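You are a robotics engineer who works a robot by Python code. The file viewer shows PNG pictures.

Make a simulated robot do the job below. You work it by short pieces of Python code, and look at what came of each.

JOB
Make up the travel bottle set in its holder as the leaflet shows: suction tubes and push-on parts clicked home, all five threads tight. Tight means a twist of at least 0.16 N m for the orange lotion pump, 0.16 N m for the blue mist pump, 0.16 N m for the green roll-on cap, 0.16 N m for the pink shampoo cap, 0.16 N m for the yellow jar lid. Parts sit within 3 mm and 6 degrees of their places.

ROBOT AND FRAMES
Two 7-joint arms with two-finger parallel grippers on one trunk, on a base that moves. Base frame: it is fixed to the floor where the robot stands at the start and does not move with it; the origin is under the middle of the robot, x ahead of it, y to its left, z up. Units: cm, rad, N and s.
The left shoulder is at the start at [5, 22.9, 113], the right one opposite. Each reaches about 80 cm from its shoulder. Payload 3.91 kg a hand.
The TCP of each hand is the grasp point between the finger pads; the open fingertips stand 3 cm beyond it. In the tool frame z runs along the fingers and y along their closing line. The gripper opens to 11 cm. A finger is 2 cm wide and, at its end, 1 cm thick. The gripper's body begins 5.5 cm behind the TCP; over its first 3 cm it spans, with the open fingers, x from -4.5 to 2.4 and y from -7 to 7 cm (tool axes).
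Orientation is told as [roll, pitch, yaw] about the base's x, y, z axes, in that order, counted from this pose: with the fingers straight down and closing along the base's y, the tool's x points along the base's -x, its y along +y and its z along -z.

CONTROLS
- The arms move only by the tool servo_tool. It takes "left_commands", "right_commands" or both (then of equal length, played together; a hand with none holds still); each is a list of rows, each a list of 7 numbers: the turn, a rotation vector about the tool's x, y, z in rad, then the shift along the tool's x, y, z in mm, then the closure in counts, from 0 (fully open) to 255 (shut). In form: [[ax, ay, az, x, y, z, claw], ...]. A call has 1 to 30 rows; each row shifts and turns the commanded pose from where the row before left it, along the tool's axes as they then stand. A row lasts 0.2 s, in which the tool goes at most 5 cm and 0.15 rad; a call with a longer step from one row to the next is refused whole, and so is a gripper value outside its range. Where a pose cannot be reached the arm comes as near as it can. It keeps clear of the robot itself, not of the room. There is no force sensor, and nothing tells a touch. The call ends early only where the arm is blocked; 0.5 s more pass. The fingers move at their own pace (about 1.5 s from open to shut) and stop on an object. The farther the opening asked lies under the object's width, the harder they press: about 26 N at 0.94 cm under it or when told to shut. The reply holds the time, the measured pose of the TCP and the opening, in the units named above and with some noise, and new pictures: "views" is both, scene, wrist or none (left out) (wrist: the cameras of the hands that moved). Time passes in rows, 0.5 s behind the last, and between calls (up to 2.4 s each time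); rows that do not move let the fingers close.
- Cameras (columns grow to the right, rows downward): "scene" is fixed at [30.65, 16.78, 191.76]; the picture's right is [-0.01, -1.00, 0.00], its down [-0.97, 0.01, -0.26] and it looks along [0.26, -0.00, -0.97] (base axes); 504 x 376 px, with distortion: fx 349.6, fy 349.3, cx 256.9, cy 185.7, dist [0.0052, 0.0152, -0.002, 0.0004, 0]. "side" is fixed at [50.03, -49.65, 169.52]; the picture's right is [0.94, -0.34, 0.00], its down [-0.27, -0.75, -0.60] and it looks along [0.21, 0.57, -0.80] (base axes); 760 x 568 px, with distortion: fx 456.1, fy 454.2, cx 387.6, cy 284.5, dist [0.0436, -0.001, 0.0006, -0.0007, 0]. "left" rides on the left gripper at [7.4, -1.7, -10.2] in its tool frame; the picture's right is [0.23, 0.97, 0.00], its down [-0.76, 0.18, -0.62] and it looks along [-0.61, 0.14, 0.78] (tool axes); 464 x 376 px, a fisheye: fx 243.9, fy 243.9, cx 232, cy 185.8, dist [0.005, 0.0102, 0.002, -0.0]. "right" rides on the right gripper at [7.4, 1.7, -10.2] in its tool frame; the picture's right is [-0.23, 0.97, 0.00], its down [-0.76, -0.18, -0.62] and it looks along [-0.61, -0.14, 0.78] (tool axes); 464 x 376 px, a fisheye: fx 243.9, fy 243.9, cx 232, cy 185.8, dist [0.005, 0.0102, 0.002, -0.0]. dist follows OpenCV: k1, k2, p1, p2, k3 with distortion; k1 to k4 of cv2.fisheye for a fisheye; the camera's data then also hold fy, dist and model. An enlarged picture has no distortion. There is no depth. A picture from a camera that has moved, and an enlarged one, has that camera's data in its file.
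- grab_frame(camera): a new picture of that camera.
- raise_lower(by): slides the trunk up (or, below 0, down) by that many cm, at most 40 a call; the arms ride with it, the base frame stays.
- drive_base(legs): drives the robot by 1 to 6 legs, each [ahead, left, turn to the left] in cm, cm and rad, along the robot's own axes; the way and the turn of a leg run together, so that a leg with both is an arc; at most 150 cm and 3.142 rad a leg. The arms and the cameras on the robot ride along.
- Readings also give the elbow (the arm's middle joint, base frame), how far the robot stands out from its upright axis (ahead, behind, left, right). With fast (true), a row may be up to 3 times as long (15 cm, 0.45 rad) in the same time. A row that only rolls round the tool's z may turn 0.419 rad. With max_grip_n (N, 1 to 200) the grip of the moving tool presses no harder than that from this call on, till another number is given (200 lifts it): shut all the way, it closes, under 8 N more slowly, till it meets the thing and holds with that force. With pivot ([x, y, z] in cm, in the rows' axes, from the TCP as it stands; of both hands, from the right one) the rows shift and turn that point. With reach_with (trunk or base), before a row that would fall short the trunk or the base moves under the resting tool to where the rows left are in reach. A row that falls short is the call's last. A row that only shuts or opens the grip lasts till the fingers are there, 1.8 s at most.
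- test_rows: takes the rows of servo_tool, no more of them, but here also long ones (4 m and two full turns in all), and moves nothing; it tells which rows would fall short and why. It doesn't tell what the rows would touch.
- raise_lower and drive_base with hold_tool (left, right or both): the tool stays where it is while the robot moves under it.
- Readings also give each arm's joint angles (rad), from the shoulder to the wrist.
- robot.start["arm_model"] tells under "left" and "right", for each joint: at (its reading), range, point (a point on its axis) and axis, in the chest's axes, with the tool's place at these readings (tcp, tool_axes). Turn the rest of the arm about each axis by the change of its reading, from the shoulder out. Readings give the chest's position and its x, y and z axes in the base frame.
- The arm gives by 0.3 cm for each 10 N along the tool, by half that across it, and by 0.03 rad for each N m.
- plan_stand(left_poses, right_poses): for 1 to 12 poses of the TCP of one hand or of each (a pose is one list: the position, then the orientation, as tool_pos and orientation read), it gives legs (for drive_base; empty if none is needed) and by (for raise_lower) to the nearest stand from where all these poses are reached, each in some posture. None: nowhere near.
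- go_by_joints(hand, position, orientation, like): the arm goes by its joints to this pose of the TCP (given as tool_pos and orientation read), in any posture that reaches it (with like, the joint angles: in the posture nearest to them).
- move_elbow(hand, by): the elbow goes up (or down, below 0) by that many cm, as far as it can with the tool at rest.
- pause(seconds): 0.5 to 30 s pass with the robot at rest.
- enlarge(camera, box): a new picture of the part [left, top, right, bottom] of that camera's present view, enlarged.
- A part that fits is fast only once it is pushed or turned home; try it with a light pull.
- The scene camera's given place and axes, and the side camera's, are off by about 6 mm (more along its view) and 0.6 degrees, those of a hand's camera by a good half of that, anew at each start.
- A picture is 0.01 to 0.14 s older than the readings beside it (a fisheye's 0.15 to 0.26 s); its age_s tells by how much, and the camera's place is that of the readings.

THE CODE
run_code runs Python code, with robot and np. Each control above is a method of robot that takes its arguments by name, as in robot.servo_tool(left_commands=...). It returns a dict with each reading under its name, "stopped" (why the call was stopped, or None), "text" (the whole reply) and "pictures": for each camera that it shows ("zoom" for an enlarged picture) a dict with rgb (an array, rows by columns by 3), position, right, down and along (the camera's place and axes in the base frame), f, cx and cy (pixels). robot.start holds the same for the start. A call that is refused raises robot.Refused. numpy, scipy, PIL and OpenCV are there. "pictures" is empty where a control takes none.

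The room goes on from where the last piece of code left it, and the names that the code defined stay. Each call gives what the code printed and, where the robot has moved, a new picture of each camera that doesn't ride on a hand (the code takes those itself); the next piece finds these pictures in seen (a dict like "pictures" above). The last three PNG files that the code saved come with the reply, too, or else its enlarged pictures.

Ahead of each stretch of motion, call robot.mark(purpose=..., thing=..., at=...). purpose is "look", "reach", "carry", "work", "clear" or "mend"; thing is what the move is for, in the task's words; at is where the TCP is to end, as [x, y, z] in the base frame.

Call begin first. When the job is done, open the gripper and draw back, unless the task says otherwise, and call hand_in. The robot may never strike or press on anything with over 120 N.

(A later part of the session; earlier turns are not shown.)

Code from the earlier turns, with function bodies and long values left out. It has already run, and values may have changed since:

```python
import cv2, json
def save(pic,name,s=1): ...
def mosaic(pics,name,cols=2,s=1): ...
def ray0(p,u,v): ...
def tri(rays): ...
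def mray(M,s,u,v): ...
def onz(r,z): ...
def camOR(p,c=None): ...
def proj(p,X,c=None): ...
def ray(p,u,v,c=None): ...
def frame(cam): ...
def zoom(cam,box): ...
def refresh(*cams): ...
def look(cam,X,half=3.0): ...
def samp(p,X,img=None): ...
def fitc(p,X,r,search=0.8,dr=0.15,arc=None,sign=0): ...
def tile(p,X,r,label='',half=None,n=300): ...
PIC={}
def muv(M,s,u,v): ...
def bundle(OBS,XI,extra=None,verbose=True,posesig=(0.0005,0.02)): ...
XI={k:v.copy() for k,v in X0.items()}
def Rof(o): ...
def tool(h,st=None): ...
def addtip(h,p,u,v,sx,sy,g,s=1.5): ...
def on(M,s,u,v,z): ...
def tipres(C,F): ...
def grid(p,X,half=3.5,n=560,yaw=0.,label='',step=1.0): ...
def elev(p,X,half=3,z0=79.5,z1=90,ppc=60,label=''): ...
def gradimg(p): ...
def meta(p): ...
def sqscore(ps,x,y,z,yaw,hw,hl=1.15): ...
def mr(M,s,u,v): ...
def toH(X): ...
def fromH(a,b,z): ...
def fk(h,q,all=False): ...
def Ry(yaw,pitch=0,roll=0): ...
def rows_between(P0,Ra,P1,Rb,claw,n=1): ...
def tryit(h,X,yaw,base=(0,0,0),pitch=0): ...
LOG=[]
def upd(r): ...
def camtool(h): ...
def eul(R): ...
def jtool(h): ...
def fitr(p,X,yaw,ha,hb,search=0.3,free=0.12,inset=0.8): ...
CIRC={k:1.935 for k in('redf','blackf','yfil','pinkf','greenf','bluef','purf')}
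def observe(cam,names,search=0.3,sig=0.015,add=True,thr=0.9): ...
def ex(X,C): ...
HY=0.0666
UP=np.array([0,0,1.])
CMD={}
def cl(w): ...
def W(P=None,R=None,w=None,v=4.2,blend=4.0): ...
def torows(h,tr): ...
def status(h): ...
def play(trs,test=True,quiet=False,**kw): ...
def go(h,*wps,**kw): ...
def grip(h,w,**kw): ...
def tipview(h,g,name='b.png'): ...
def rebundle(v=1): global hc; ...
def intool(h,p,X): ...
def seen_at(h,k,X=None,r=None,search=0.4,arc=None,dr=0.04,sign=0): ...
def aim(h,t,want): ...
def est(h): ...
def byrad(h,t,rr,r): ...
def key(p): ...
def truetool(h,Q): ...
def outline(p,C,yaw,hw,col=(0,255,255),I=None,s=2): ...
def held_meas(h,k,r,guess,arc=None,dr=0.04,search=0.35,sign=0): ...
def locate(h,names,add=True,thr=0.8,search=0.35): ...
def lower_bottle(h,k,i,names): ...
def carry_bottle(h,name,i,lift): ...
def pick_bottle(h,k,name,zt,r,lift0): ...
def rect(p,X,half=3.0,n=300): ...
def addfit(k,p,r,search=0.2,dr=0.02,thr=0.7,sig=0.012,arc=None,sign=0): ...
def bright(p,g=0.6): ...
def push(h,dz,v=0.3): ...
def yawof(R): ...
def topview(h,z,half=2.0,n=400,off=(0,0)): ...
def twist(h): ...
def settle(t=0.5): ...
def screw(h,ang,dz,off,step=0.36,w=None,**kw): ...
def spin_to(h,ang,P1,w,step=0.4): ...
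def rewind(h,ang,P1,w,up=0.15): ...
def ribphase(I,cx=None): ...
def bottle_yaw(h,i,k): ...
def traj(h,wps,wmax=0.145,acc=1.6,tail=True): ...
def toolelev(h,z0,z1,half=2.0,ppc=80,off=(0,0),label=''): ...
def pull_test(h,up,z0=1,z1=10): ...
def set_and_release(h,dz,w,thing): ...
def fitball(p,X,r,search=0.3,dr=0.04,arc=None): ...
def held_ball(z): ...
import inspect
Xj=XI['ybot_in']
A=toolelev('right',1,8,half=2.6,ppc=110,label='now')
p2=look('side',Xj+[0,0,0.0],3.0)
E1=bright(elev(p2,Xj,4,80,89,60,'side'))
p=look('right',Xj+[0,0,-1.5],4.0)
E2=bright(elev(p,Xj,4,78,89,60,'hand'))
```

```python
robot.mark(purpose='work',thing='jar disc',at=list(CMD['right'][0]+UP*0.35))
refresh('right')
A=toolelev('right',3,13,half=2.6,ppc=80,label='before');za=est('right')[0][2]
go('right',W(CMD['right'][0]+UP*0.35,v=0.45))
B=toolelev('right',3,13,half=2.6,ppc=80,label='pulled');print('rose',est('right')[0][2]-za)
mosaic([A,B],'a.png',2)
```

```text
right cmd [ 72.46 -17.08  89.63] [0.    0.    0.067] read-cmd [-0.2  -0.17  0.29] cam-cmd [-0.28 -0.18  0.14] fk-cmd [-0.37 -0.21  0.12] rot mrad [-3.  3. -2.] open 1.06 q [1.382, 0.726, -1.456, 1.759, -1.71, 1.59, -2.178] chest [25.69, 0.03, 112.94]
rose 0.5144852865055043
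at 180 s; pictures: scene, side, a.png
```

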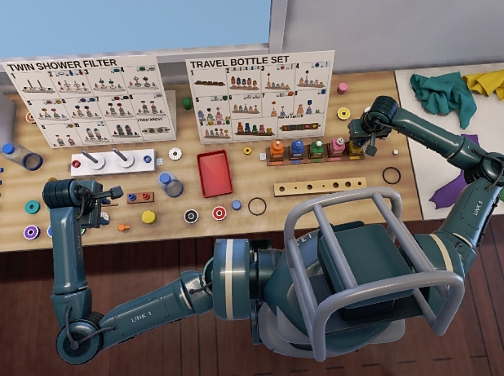

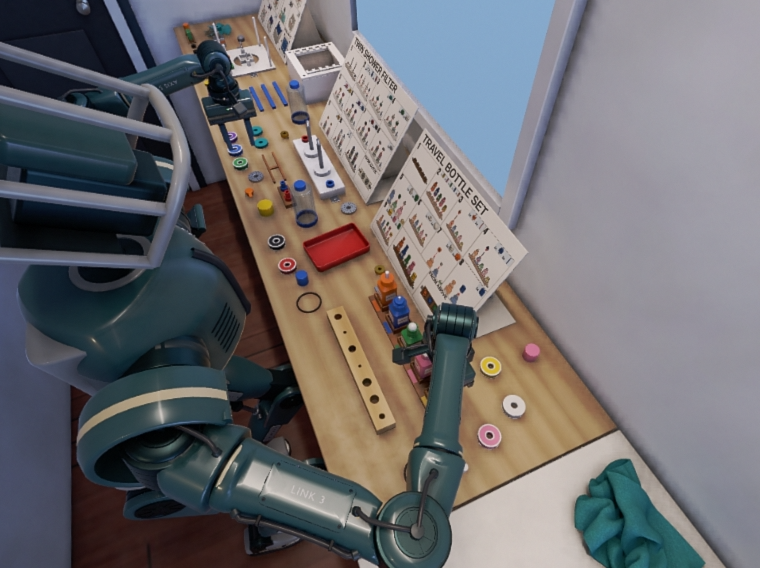

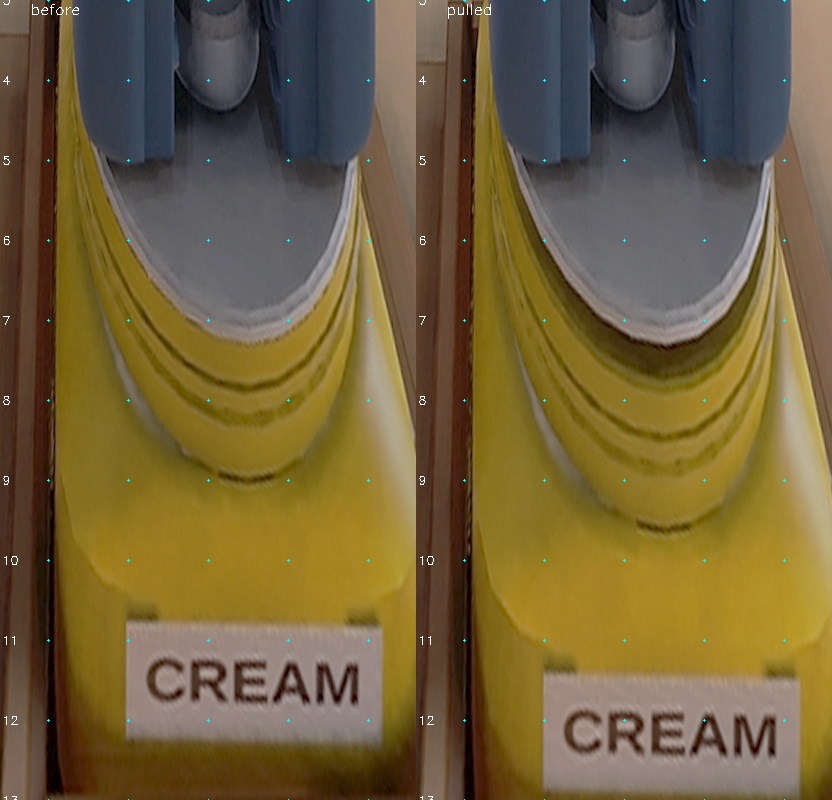

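```python
z1=zoom('scene',(185,48,265,112));z2=zoom('scene',(255,48,340,112));z3=zoom('scene',(190,92,270,145));z4=zoom('scene',(255,92,335,145))
mosaic([z1,z2,z3,z4],'a.png',2,1.3)
z5=zoom('side',(365,160,465,290));z6=zoom('side',(430,190,530,320))
mosaic([z5,z6],'b.png',2,1.3)
```

```text
at 180 s; pictures: a.png, b.png
```

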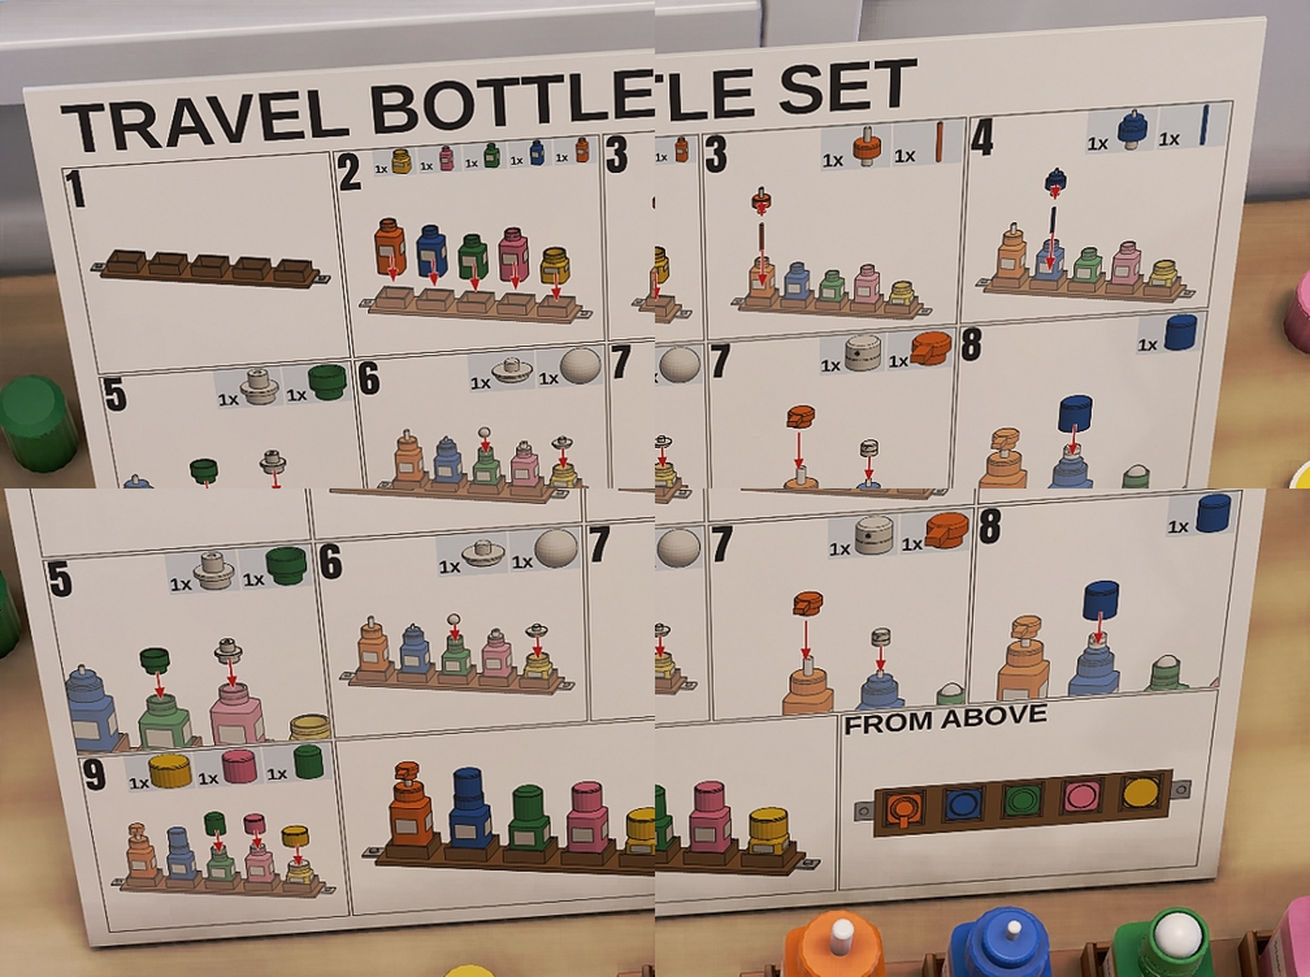

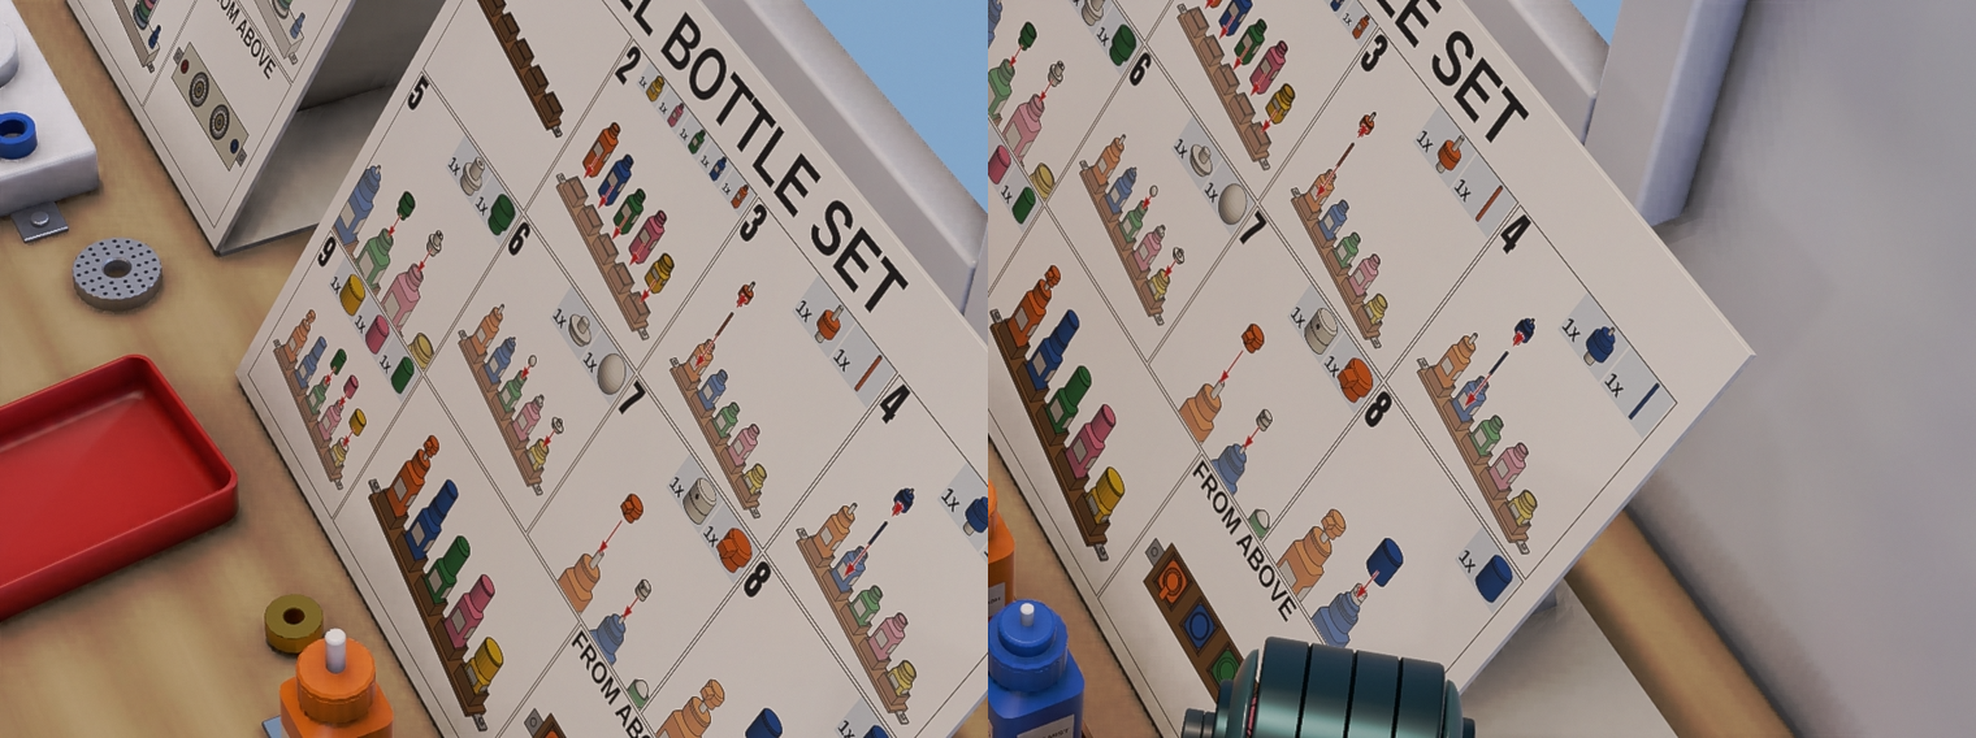

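```python
h='right'
t,tb,T1=held_meas(h,'disc flange',1.65,[0,0,3.31],arc=(130,230),search=0.2,dr=0.08)
Pc,Rc=camtool(h)
p=look(h,Xj+[0,0,0.06],2.6);Y,rr,inl,_=fitc(p,Xj+[0,0,0.06],1.7,0.2,0.03,(130,230));print('neck',Y,rr,inl,intool(h,p,Y))
T2=tile(p,Y,rr,'neck',None,300)
mosaic([T1,T2],'b.png',2,1.5)
print(XI['discf'])
```

```text
disc flange in hand [0.043 0.009 3.31 ] by radius [-0.026 -0.008  3.436] r 1.635 inl 1.00
neck [ 72.406 -17.326  85.571] 1.6971306512421944 0.9583333333333334 [-0.239 -0.061  4.193]
[62.752 18.168 80.38 ]
at 180 s; pictures: b.png
```

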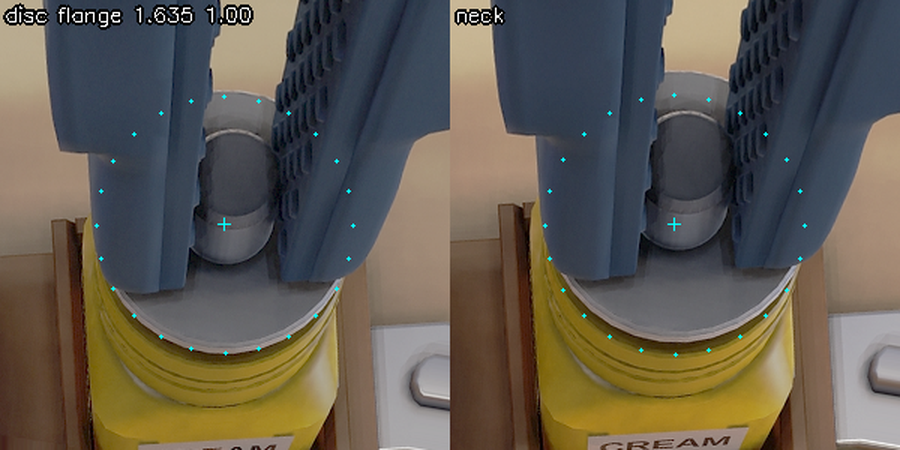

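```python
def tv(h,z,half=2.2,n=660,circs=(),label=''):
    I=topview(h,z,half,n).copy();s=(n-1)/(2*half)
    for (x,y,r) in circs:
        for a in np.linspace(0,2*np.pi,48,endpoint=False):
            cv2.circle(I,(int(round((half-(y+r*np.sin(a)))*s)),int(round((half+x+r*np.cos(a))*s))),1,(0,255,255),-1)
        cv2.drawMarker(I,(int(round((half-y)*s)),int(round((half+x)*s))),(0,255,255),0,10,1)
    cv2.putText(I,label+' z=%.2f'%z,(5,14),0,0.5,(255,255,255),1);return I
Pc,Rc=camtool(h);print(Pc)
zn=Pc[2]-85.57
mosaic([tv(h,3.31,circs=[(0,0,1.65)]),tv(h,zn,circs=[(0,0,1.7)])],'a.png',2)
print(CIRC['ybot_in'])
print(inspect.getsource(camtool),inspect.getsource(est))
```

```text
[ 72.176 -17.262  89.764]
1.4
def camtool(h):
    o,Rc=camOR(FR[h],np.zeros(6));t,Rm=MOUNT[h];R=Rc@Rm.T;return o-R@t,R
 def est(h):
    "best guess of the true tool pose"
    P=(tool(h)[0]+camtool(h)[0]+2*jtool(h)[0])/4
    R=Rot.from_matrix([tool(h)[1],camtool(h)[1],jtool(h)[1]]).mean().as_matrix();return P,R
at 180 s; pictures: a.png
```

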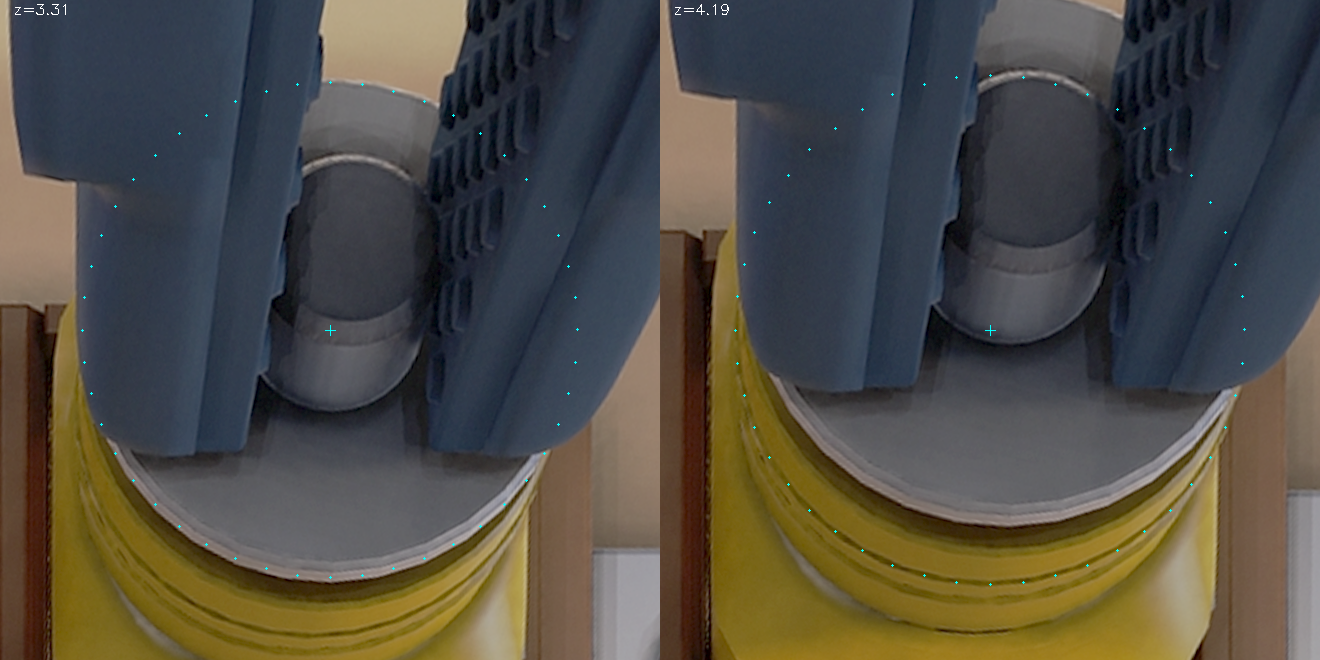

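```python
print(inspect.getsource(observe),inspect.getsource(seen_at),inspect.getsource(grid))
print([ (k,XI[k].round(2)) for k in XI if k.startswith('lab') or k.endswith('bolt')])
try:
    P,R,T=locate(h,['lab3','lab4','pinkf','yfil','lab2'],add=False)
    print(P)
except Exception as e: print(e)
b,G=bottle_yaw(h,4,'ybot')
p=look(h,Xj+[0,0,-1.5],4.0)
mosaic([G,bright(grid(p,[Xj[0],Xj[1],85.57],3,500,HY,'neck top')),bright(grid(p,[Xj[0],Xj[1],82.2],3,500,HY,'rim'))],'a.png',3)
print(type(PIC),len(PIC))
```

```text
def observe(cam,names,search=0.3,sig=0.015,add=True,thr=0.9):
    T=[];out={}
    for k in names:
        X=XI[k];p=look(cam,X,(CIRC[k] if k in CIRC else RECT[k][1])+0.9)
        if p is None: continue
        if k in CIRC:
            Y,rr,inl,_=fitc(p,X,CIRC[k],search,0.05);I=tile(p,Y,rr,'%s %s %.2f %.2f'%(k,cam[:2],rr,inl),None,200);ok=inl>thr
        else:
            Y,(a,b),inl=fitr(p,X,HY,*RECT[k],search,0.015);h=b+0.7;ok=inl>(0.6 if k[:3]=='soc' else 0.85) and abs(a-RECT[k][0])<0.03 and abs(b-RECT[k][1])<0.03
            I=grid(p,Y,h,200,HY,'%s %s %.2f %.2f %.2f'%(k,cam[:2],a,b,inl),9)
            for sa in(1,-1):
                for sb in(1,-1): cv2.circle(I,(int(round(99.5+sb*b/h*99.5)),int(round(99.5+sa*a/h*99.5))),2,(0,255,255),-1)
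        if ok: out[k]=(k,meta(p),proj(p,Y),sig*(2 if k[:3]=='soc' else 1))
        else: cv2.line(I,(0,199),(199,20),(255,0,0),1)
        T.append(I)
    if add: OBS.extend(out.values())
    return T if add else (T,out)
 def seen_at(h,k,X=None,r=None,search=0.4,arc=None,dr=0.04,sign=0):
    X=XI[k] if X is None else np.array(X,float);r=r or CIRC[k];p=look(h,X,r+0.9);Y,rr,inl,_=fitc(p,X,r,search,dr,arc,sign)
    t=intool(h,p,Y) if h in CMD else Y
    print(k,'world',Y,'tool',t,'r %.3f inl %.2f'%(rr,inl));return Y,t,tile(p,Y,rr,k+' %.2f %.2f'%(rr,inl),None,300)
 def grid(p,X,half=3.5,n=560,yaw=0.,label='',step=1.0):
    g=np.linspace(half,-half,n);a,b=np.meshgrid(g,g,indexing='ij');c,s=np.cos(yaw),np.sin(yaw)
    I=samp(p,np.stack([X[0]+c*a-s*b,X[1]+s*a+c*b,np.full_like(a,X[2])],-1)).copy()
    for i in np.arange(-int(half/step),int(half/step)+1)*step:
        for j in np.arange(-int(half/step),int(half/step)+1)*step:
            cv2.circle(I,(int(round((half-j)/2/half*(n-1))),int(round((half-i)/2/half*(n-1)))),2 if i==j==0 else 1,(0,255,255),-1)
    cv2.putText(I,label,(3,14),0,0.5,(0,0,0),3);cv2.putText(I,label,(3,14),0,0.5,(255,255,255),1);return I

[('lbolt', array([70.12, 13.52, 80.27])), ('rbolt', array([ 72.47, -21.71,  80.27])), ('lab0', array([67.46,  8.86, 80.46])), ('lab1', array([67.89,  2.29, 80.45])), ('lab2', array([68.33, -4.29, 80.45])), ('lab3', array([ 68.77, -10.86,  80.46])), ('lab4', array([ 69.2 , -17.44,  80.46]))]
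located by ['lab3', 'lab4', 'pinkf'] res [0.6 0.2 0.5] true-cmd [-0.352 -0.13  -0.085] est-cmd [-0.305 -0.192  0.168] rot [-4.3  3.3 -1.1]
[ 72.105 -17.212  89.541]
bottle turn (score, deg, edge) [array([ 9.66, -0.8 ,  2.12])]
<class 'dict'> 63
at 180 s; pictures: a.png
```

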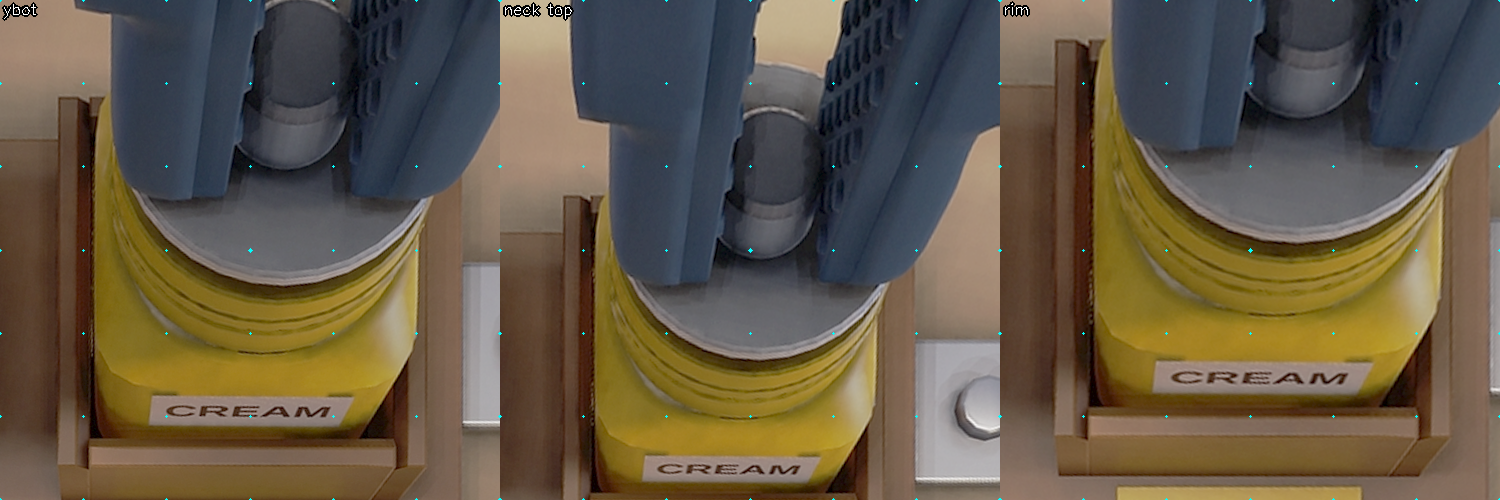

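```python
P0=CMD[h][0]+np.array([0.1,-0.06,0])
robot.mark(purpose='work',thing='jar disc',at=[P0[0],P0[1],89.0])
go(h,W([P0[0],P0[1],89.1],v=0.45,blend=0.1),W([P0[0],P0[1],87.85],v=0.4))
A=toolelev('right',3,13,half=2.6,ppc=80,label='pressed')
Pp,Rp,T=locate(h,['lab3','lab4','pinkf','lab2'],add=False);print(Pp)
mosaic([A,tv(h,3.31,circs=[(0,0,1.65)])],'a.png',2)
```

```text
right cmd [ 72.56 -17.14  87.85] [0.    0.    0.067] read-cmd [-0.28 -0.09  1.16] cam-cmd [-0.37 -0.15  1.2 ] fk-cmd [-0.25 -0.12  1.17] rot mrad [-3. -2. -2.] open 1.07 q [1.367, 0.721, -1.463, 1.751, -1.73, 1.574, -2.182] chest [25.7, 0.02, 113.0]
located by ['lab3', 'lab4', 'pinkf'] res [0.4 0.4 0.2] true-cmd [-0.33  -0.06   1.112] est-cmd [-0.288 -0.119  1.175] rot [-4.5 -3.5 -1.3]
[ 72.227 -17.201  88.962]
at 181 s; pictures: scene, side, a.png
```

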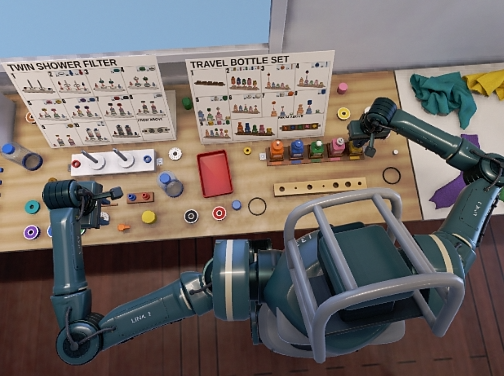

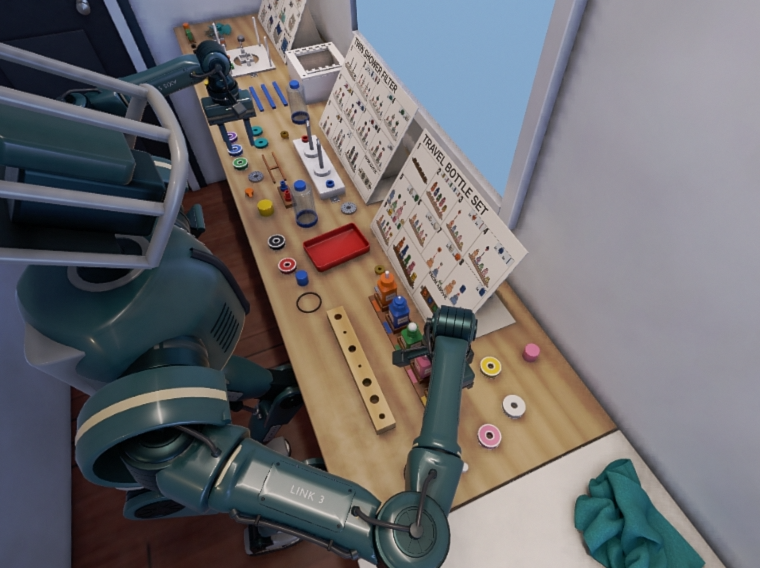

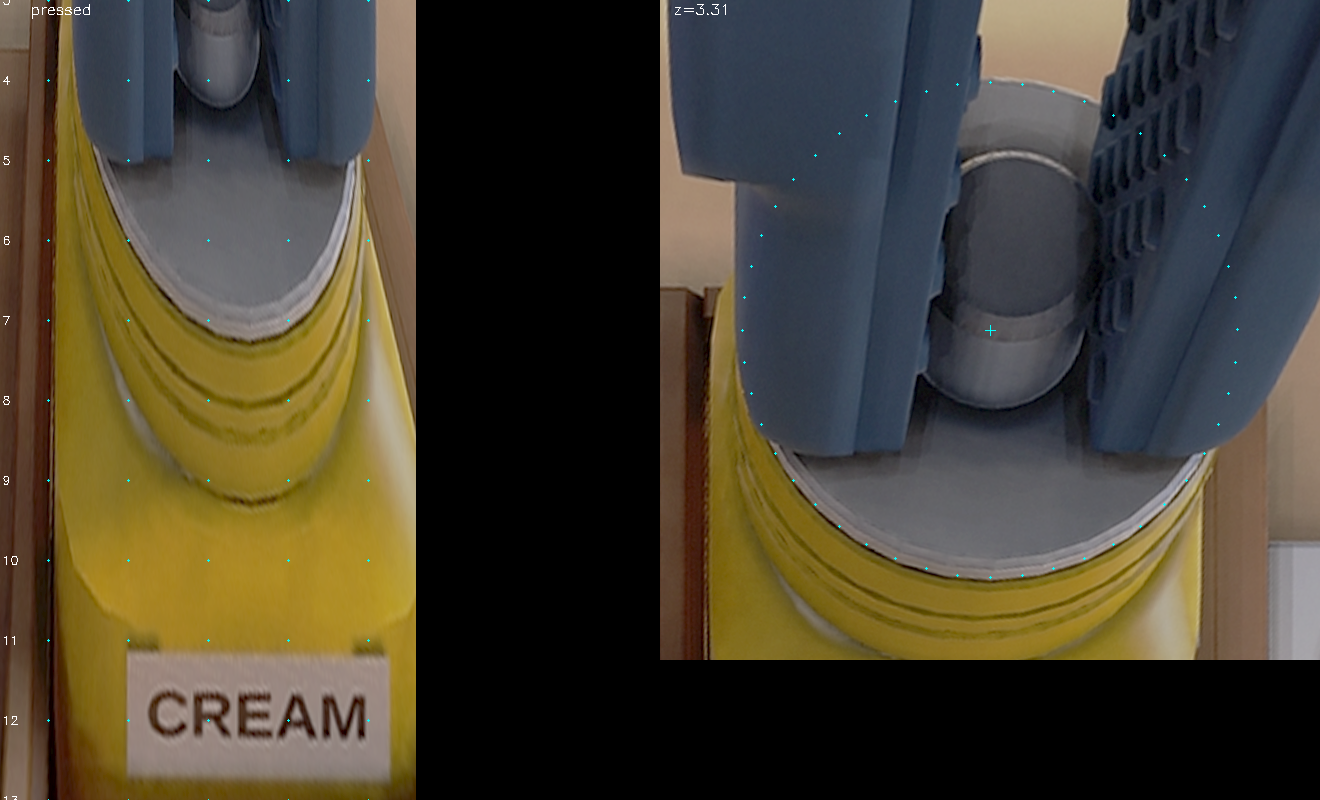

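```python
robot.mark(purpose='work',thing='jar disc',at=[P0[0],P0[1],89.3])
go(h,W([P0[0],P0[1],89.35],v=0.5))
B=toolelev('right',3,13,half=2.6,ppc=80,label='pulled')
Pp,Rp,T=locate(h,['lab3','lab4','pinkf','lab2'],add=False);print(Pp)
mosaic([A,B],'a.png',2)
```

```text
right cmd [ 72.56 -17.14  89.35] [0.    0.    0.067] read-cmd [-0.27 -0.33  0.13] cam-cmd [-0.25 -0.16  0.16] fk-cmd [-0.29 -0.32  0.04] rot mrad [-1. -0. -4.] open 1.06 q [1.375, 0.728, -1.456, 1.758, -1.717, 1.585, -2.183] chest [25.84, -0.04, 112.88]
located by ['lab3', 'lab4', 'pinkf'] res [1.  0.1 0.7] true-cmd [-0.301 -0.173  0.004] est-cmd [-0.272 -0.28   0.093] rot [-2.4  1.8 -1. ]
[ 72.256 -17.314  89.354]
at 183 s; pictures: scene, side, a.png
```

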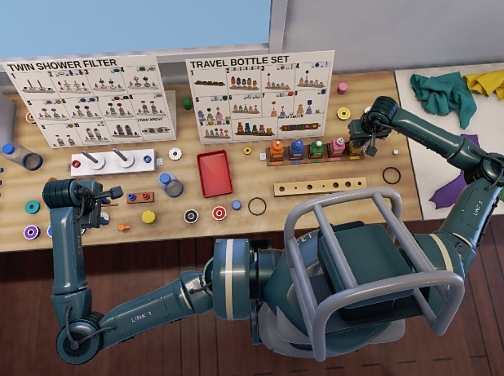

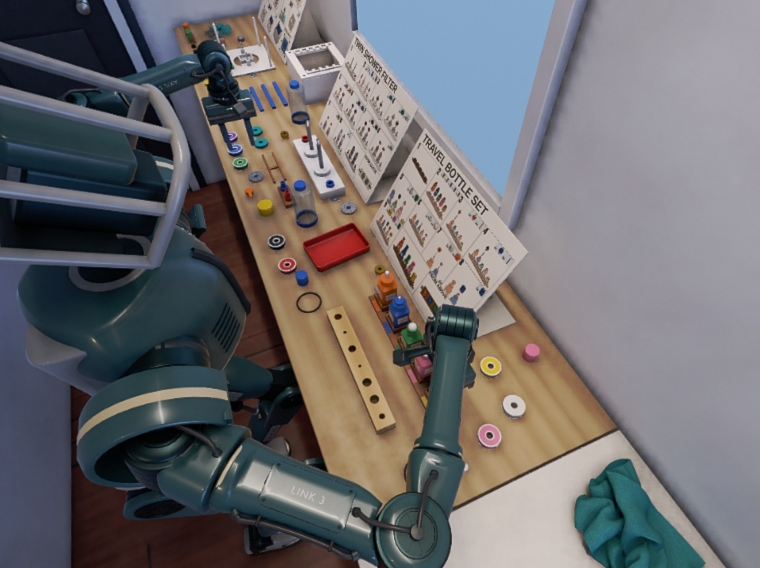

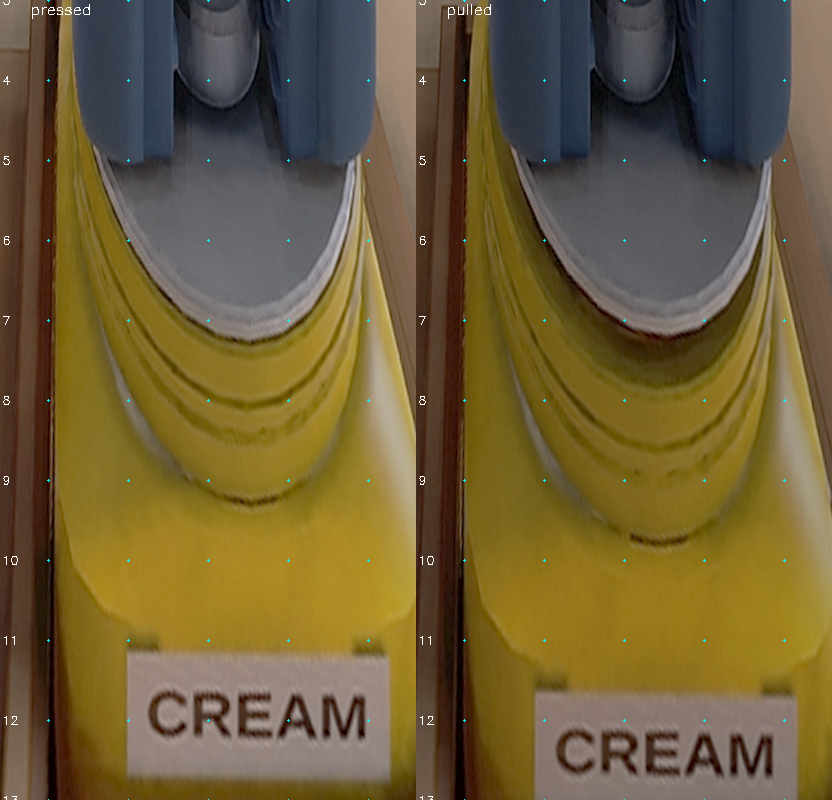

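```python
refresh('left','right')
Xb=XI['button'];Xh=XI['head'];print(Xb,Xh)
pb=look('right',Xb,1.6);ph=look('left',Xh,3.0);ps=look('scene',Xh,2.5);pd=look('side',Xh,2.5);psb=look('scene',Xb,2.0);pdb=look('side',Xb,2.0)
T=[bright(pb['rgb']),bright(grid(pb,[Xb[0],Xb[1],81.0],2,464,0,'button hand')),bright(grid(psb,[Xb[0],Xb[1],81.0],2,464,0,'button scene')),
   bright(grid(ph,[Xh[0],Xh[1],81.5],3,464,0,'head left')),bright(grid(ps,[Xh[0],Xh[1],81.5],3,464,0,'head scene')),bright(grid(pd,[Xh[0],Xh[1],81.5],3,464,0,'head side'))]
mosaic(T,'a.png',3)
print(camOR(pb)[0],camOR(ph)[0])
```

```text
[ 70.963 -31.203  80.949] [46.185 58.468 81.6  ]
[ 64.897 -16.005  99.594] [ 49.845  50.237 109.723]
at 183 s; pictures: a.png
```

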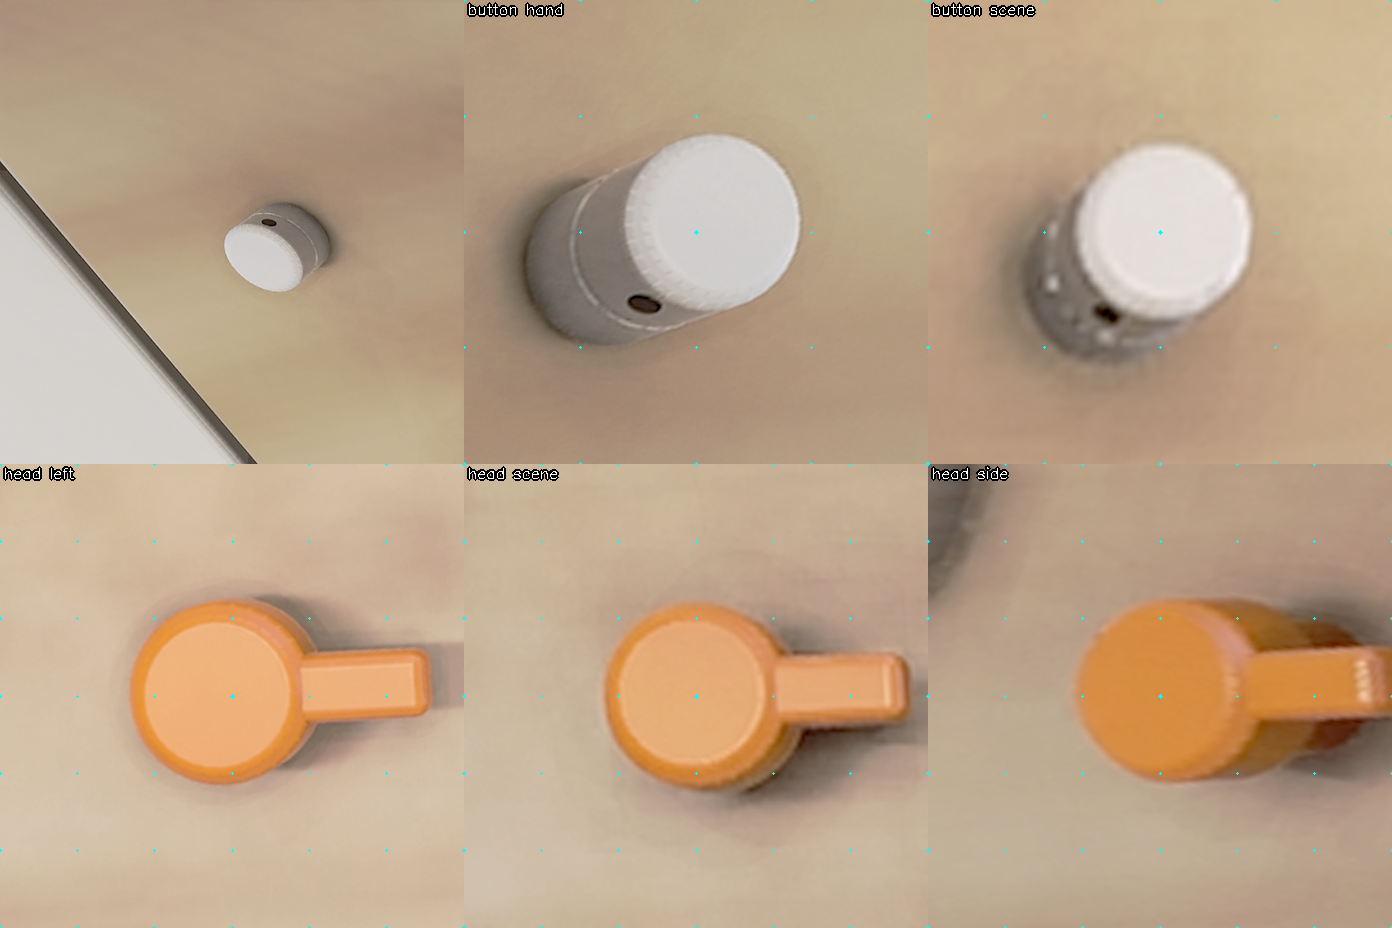

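```python
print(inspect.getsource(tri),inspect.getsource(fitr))
def gpt(X,half,n,u,v,z): return np.array([X[0]+half-v/(n-1)*2*half,X[1]+half-u/(n-1)*2*half,z])
def tri2(obs):
    A=np.zeros((3,3));b=np.zeros(3)
    for p,Y in obs:
        o,_=camOR(p);d=(Y-o)/np.linalg.norm(Y-o);M=np.eye(3)-np.outer(d,d);A+=M;b+=M@o
    X=np.linalg.solve(A,b);return X,[round(float(np.linalg.norm(np.cross(X-camOR(p)[0],(Y-camOR(p)[0])/np.linalg.norm(Y-camOR(p)[0])))),3) for p,Y in obs]
ob=[]
for p in (pb,psb):
    Y,rr,inl,_=fitc(p,np.array([Xb[0],Xb[1],81.0]),0.75,0.3,0.04);print(Y,rr,inl);ob.append((p,Y))
print('button',tri2(ob))
d1=gpt(Xb,2,464,645-464,304,81.0);d2=gpt(Xb,2,464,1106-928,314,81.0)
for p,d in((pb,d1),(psb,d2)):
    o,_=camOR(p);C=ob[0][1] if p is pb else ob[1][1]
    for s in np.linspace(1,1.05,2000):
        Q=o+(d-o)*s
        if np.linalg.norm((Q-C)[:2])<=0.77: print('dot',Q,np.degrees(np.arctan2(*(Q-C)[[1,0]])));break
ob=[]
for p in (ph,ps,pd):
    Y,rr,inl,_=fitc(p,np.array([Xh[0],Xh[1],81.5]),0.95,0.9,0.04);print(Y,rr,inl);ob.append((p,Y))
print('head',tri2(ob),tri2(ob[1:]))
```

```text
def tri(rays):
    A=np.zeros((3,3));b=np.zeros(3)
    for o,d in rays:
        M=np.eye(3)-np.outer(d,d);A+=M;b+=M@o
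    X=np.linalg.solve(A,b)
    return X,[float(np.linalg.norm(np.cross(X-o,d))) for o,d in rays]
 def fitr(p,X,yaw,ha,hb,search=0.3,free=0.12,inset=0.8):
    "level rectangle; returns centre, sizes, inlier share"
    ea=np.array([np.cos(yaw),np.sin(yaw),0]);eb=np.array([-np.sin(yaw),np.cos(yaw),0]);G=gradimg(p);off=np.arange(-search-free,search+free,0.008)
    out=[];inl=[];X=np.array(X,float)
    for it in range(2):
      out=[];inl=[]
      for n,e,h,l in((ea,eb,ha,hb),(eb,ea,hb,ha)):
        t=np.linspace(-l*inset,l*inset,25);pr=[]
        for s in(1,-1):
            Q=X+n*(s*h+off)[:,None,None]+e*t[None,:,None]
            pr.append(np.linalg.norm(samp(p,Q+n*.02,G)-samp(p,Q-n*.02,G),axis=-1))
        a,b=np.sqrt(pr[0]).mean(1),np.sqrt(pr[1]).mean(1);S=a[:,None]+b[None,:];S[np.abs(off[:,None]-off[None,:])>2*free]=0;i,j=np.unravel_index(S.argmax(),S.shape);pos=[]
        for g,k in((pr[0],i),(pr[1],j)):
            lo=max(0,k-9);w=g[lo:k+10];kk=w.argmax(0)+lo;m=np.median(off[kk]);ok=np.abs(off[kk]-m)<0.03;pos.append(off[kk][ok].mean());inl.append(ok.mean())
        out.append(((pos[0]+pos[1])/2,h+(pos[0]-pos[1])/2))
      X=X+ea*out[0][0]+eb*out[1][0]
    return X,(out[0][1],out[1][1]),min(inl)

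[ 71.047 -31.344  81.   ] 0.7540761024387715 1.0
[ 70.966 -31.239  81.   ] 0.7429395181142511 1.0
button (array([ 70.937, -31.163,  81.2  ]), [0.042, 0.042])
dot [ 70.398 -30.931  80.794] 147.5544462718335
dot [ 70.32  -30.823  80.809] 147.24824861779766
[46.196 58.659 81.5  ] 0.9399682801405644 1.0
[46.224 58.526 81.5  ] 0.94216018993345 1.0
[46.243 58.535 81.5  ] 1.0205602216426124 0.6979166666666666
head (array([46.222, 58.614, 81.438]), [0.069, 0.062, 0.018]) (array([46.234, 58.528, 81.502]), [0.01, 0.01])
at 183 s; pictures: none, as the robot has not moved
```

```python
XI['button']=np.array([70.97,-31.22,81.02]);XI['head']=np.array([46.23,58.55,81.5])
set_and_release('right',0.5,2.7,'jar disc')
robot.mark(purpose='reach',thing='spray button and orange pump head',at=[70.97,-31.22,83.1])
Pr=CMD['right'][0]
tr=traj('right',[W(Pr+UP*3.0,blend=2.0),W([71.2,-29.5,90.5],Ry(-0.5),2.8,blend=2),W([71.17,-31.12,85.6],Ry(-0.569),2.8)])
tl=traj('left',[W([46.13,58.40,86.6],Ry(1.614),3.8,v=3.0)])
play({'right':tr,'left':tl})
Yb,tb_,T1=seen_at('right','button',XI['button'],0.75,search=0.4)
Yh,th_,T2=seen_at('left','head',XI['head'],0.94,search=0.4)
mosaic([T1,T2,bright(look('right',XI['button'],3)['rgb']),bright(look('left',XI['head'],3)['rgb'])],'a.png',2)
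```

```text
opening 2.68
right cmd [ 71.17 -31.12  85.6 ] [ 0.     0.    -0.569] read-cmd [-0.27 -0.33  0.2 ] cam-cmd [-0.23 -0.08  0.09] fk-cmd [-0.3  -0.23  0.06] rot mrad [ 4.  0. -1.] open 2.78 q [1.257, 1.072, -1.428, 1.772, -1.74, 1.468, -1.871] chest [25.84, -0.04, 112.87]
left cmd [46.13 58.4  86.6 ] [0.    0.    1.614] read-cmd [-0.02  0.14  0.05] cam-cmd [-0.12  0.11 -0.02] fk-cmd [-0.    0.1  -0.02] rot mrad [-2. -0.  1.] open 3.91 q [1.464, 2.051, -1.751, 1.868, -1.602, 1.293, -1.714] chest [25.84, -0.04, 112.87]
button world [ 71.111 -31.221  81.02 ] tool [-0.175  0.072  4.673] r 0.756 inl 0.92
head world [46.099 58.546 81.5  ] tool [-0.055 -0.1    5.082] r 0.970 inl 0.84
at 186 s; pictures: scene, side, a.png
```

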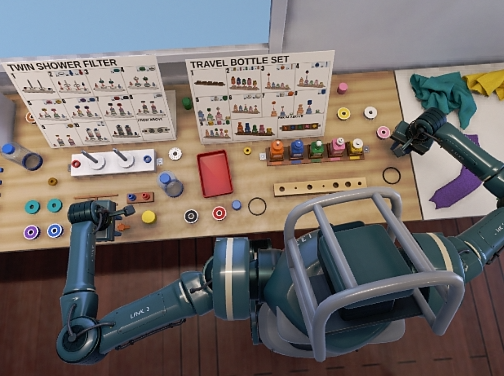

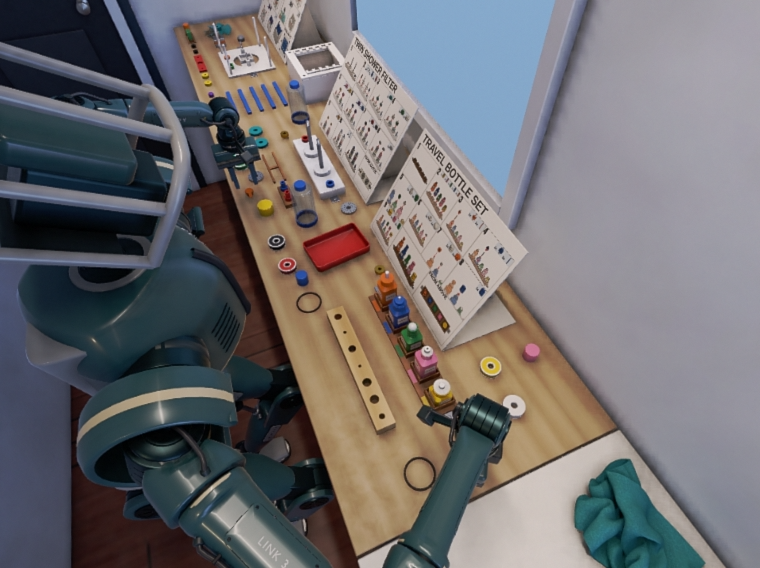

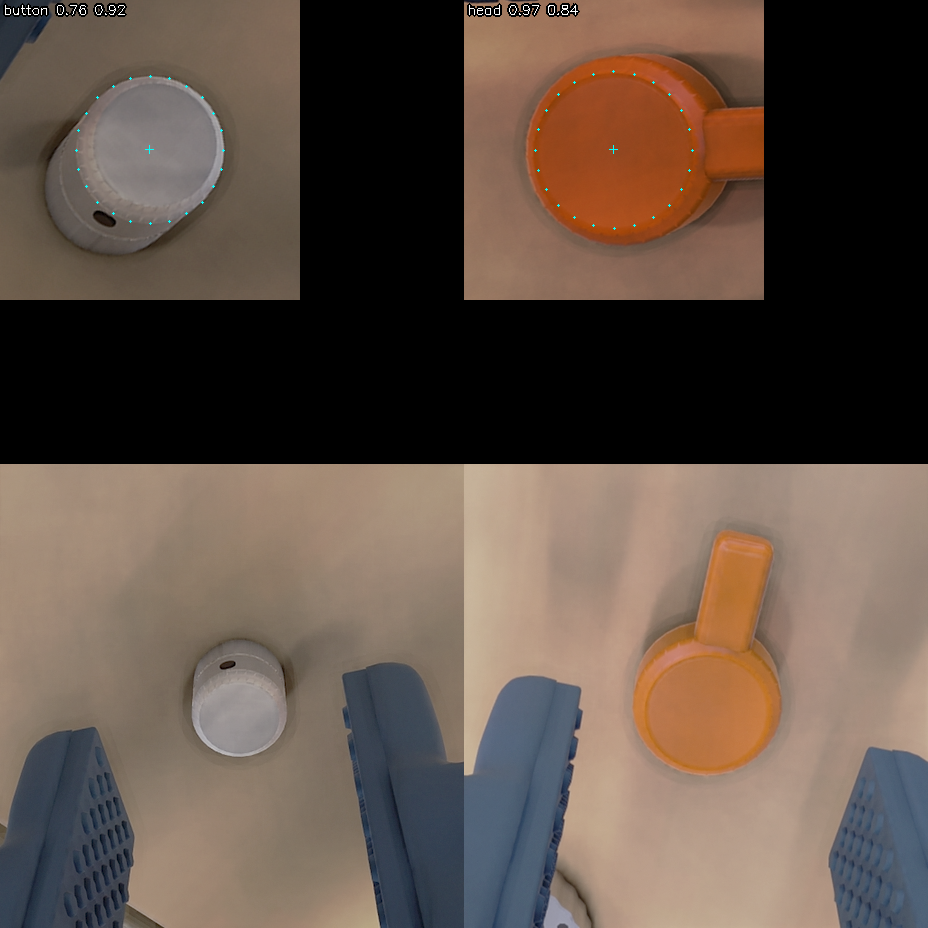

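```python
Pr=aim('right',tb_+[0.04,0,0],[0,0,2.05]);Pl=aim('left',th_,[0,0,1.8]);print(Pr,Pl)
robot.mark(purpose='reach',thing='spray button and orange pump head',at=list(Pr))
play({'right':traj('right',[W(Pr,v=1.5)]),'left':traj('left',[W(Pl,v=1.7)])})
play({'right':[(CMD['right'][0],CMD['right'][1],0.45)],'left':[(CMD['left'][0],CMD['left'][1],1.3)]},test=False)
mosaic([tv('right',2.05,1.6,500,[(0,0,0.75)]),tv('left',1.8,2.8,500,[(0,0,0.94)])],'a.png',2)
```

```text
[ 71.322 -31.132  82.977] [46.227 58.459 83.318]
right cmd [ 71.32 -31.13  82.98] [ 0.     0.    -0.569] read-cmd [-0.34 -0.05  0.13] cam-cmd [-0.33 -0.16  0.17] fk-cmd [-0.32 -0.19  0.35] rot mrad [ 4.  0. -1.] open 2.78 q [1.222, 1.051, -1.466, 1.735, -1.772, 1.401, -1.876] chest [25.76, -0.03, 113.36]
left cmd [46.23 58.46 83.32] [0.    0.    1.614] read-cmd [0.07 0.13 0.  ] cam-cmd [ 0.05  0.04 -0.12] fk-cmd [-0.05  0.07  0.16] rot mrad [-2.  2. -0.] open 3.91 q [1.468, 2.007, -1.868, 1.829, -1.628, 1.183, -1.705] chest [25.76, -0.03, 113.36]
right cmd [ 71.32 -31.13  82.98] [ 0.     0.    -0.569] read-cmd [-0.34 -0.05  0.13] cam-cmd [-0.34 -0.17  0.16] fk-cmd [-0.34 -0.13  0.35] rot mrad [ 4.  0. -1.] open 1.4 q [1.222, 1.051, -1.466, 1.737, -1.772, 1.401, -1.876] chest [25.77, -0.03, 113.36]
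left cmd [46.23 58.46 83.32] [0.    0.    1.614] read-cmd [0.07 0.13 0.01] cam-cmd [ 0.05  0.03 -0.11] fk-cmd [-0.09  0.04  0.16] rot mrad [-2.  2. -0.] open 2.27 q [1.468, 2.009, -1.868, 1.831, -1.628, 1.183, -1.705] chest [25.77, -0.03, 113.36]
at 188 s; pictures: scene, side, a.png
```

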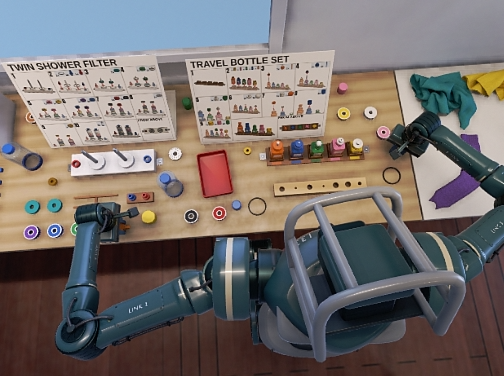

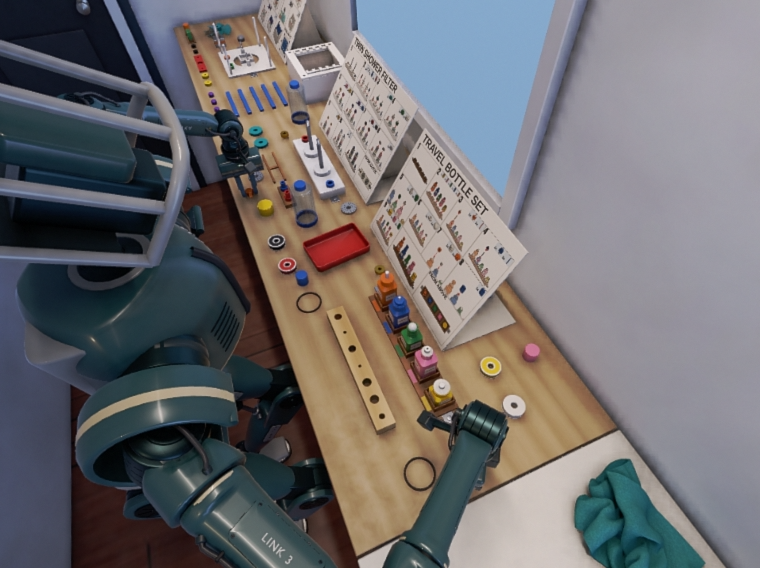

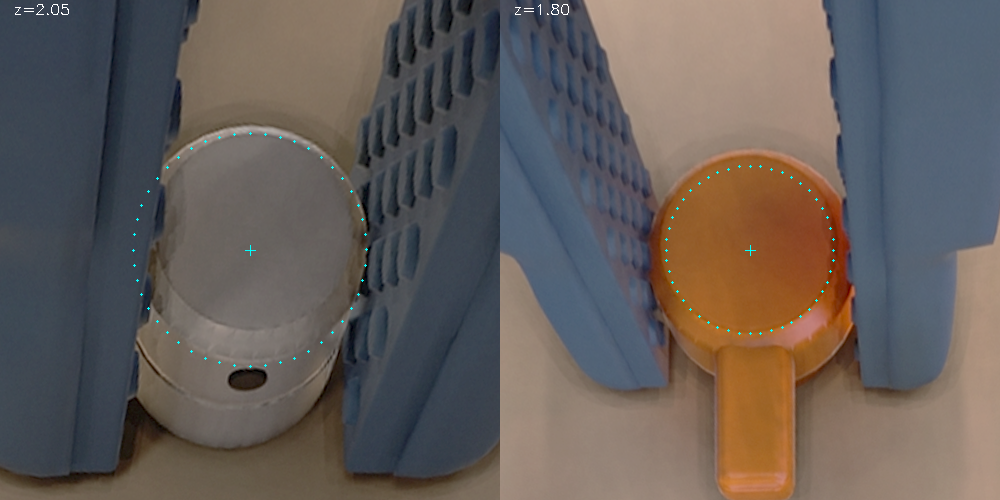

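```python
T=[]
t,tb,I=held_meas('right','button bottom',0.75,[0,0,3.3],arc=(125,235),search=0.2,dr=0.02);T.append(I)
t,tb,I=held_meas('right','button top',0.63,[-0.08,0,2.05],search=0.15,dr=0.04);T.append(I)
t,tb,I=held_meas('left','head top',0.94,[0,0,1.8],search=0.2,dr=0.04);T.append(I)
XI['ostem']=np.array([70.36,9.03,91.6]);XI['bstem']=np.array([70.87,2.49,90.55])
for k,r in(('ostem',0.4),('bstem',0.25)):
    ob=[]
    for c in('scene','side'):
        p=look(c,XI[k],2);Y,rr,inl,_=fitc(p,XI[k],r-0.03,0.3,0.05);print(k,c,Y,rr,inl);ob.append((p,Y));T.append(tile(p,Y,rr,k+c,None,300))
    print(k,tri2(ob))
mosaic(T,'a.png',4)
E=[bright(elev(look(c,XI[k]-[0,0,1.5],3),XI[k],2.5,86,93,70,k+c)) for k in('ostem','bstem') for c in('scene','side')]
mosaic(E,'b.png',4)
```

```text
button bottom in hand [-0.171 -0.009  3.3  ] by radius [0.275 0.096 2.504] r 0.797 inl 0.97
button top in hand [-0.147 -0.025  2.05 ] by radius [0.161 0.049 1.55 ] r 0.657 inl 0.75
head top in hand [-0.08  0.03  1.8 ] by radius [ 0.315 -0.066  1.159] r 0.995 inl 0.70
ostem scene [70.379  9.041 91.6  ] 0.3965036295962382 1.0
ostem side [70.368  9.027 91.6  ] 0.4046267962018009 1.0
ostem (array([70.378,  9.039, 91.587]), [0.006, 0.006])
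bstem scene [70.832  2.49  90.55 ] 0.24719907837059402 1.0
bstem side [70.819  2.524 90.55 ] 0.25404327831348134 1.0
bstem (array([70.81 ,  2.496, 90.594]), [0.003, 0.003])
at 188 s; pictures: a.png, b.png
```

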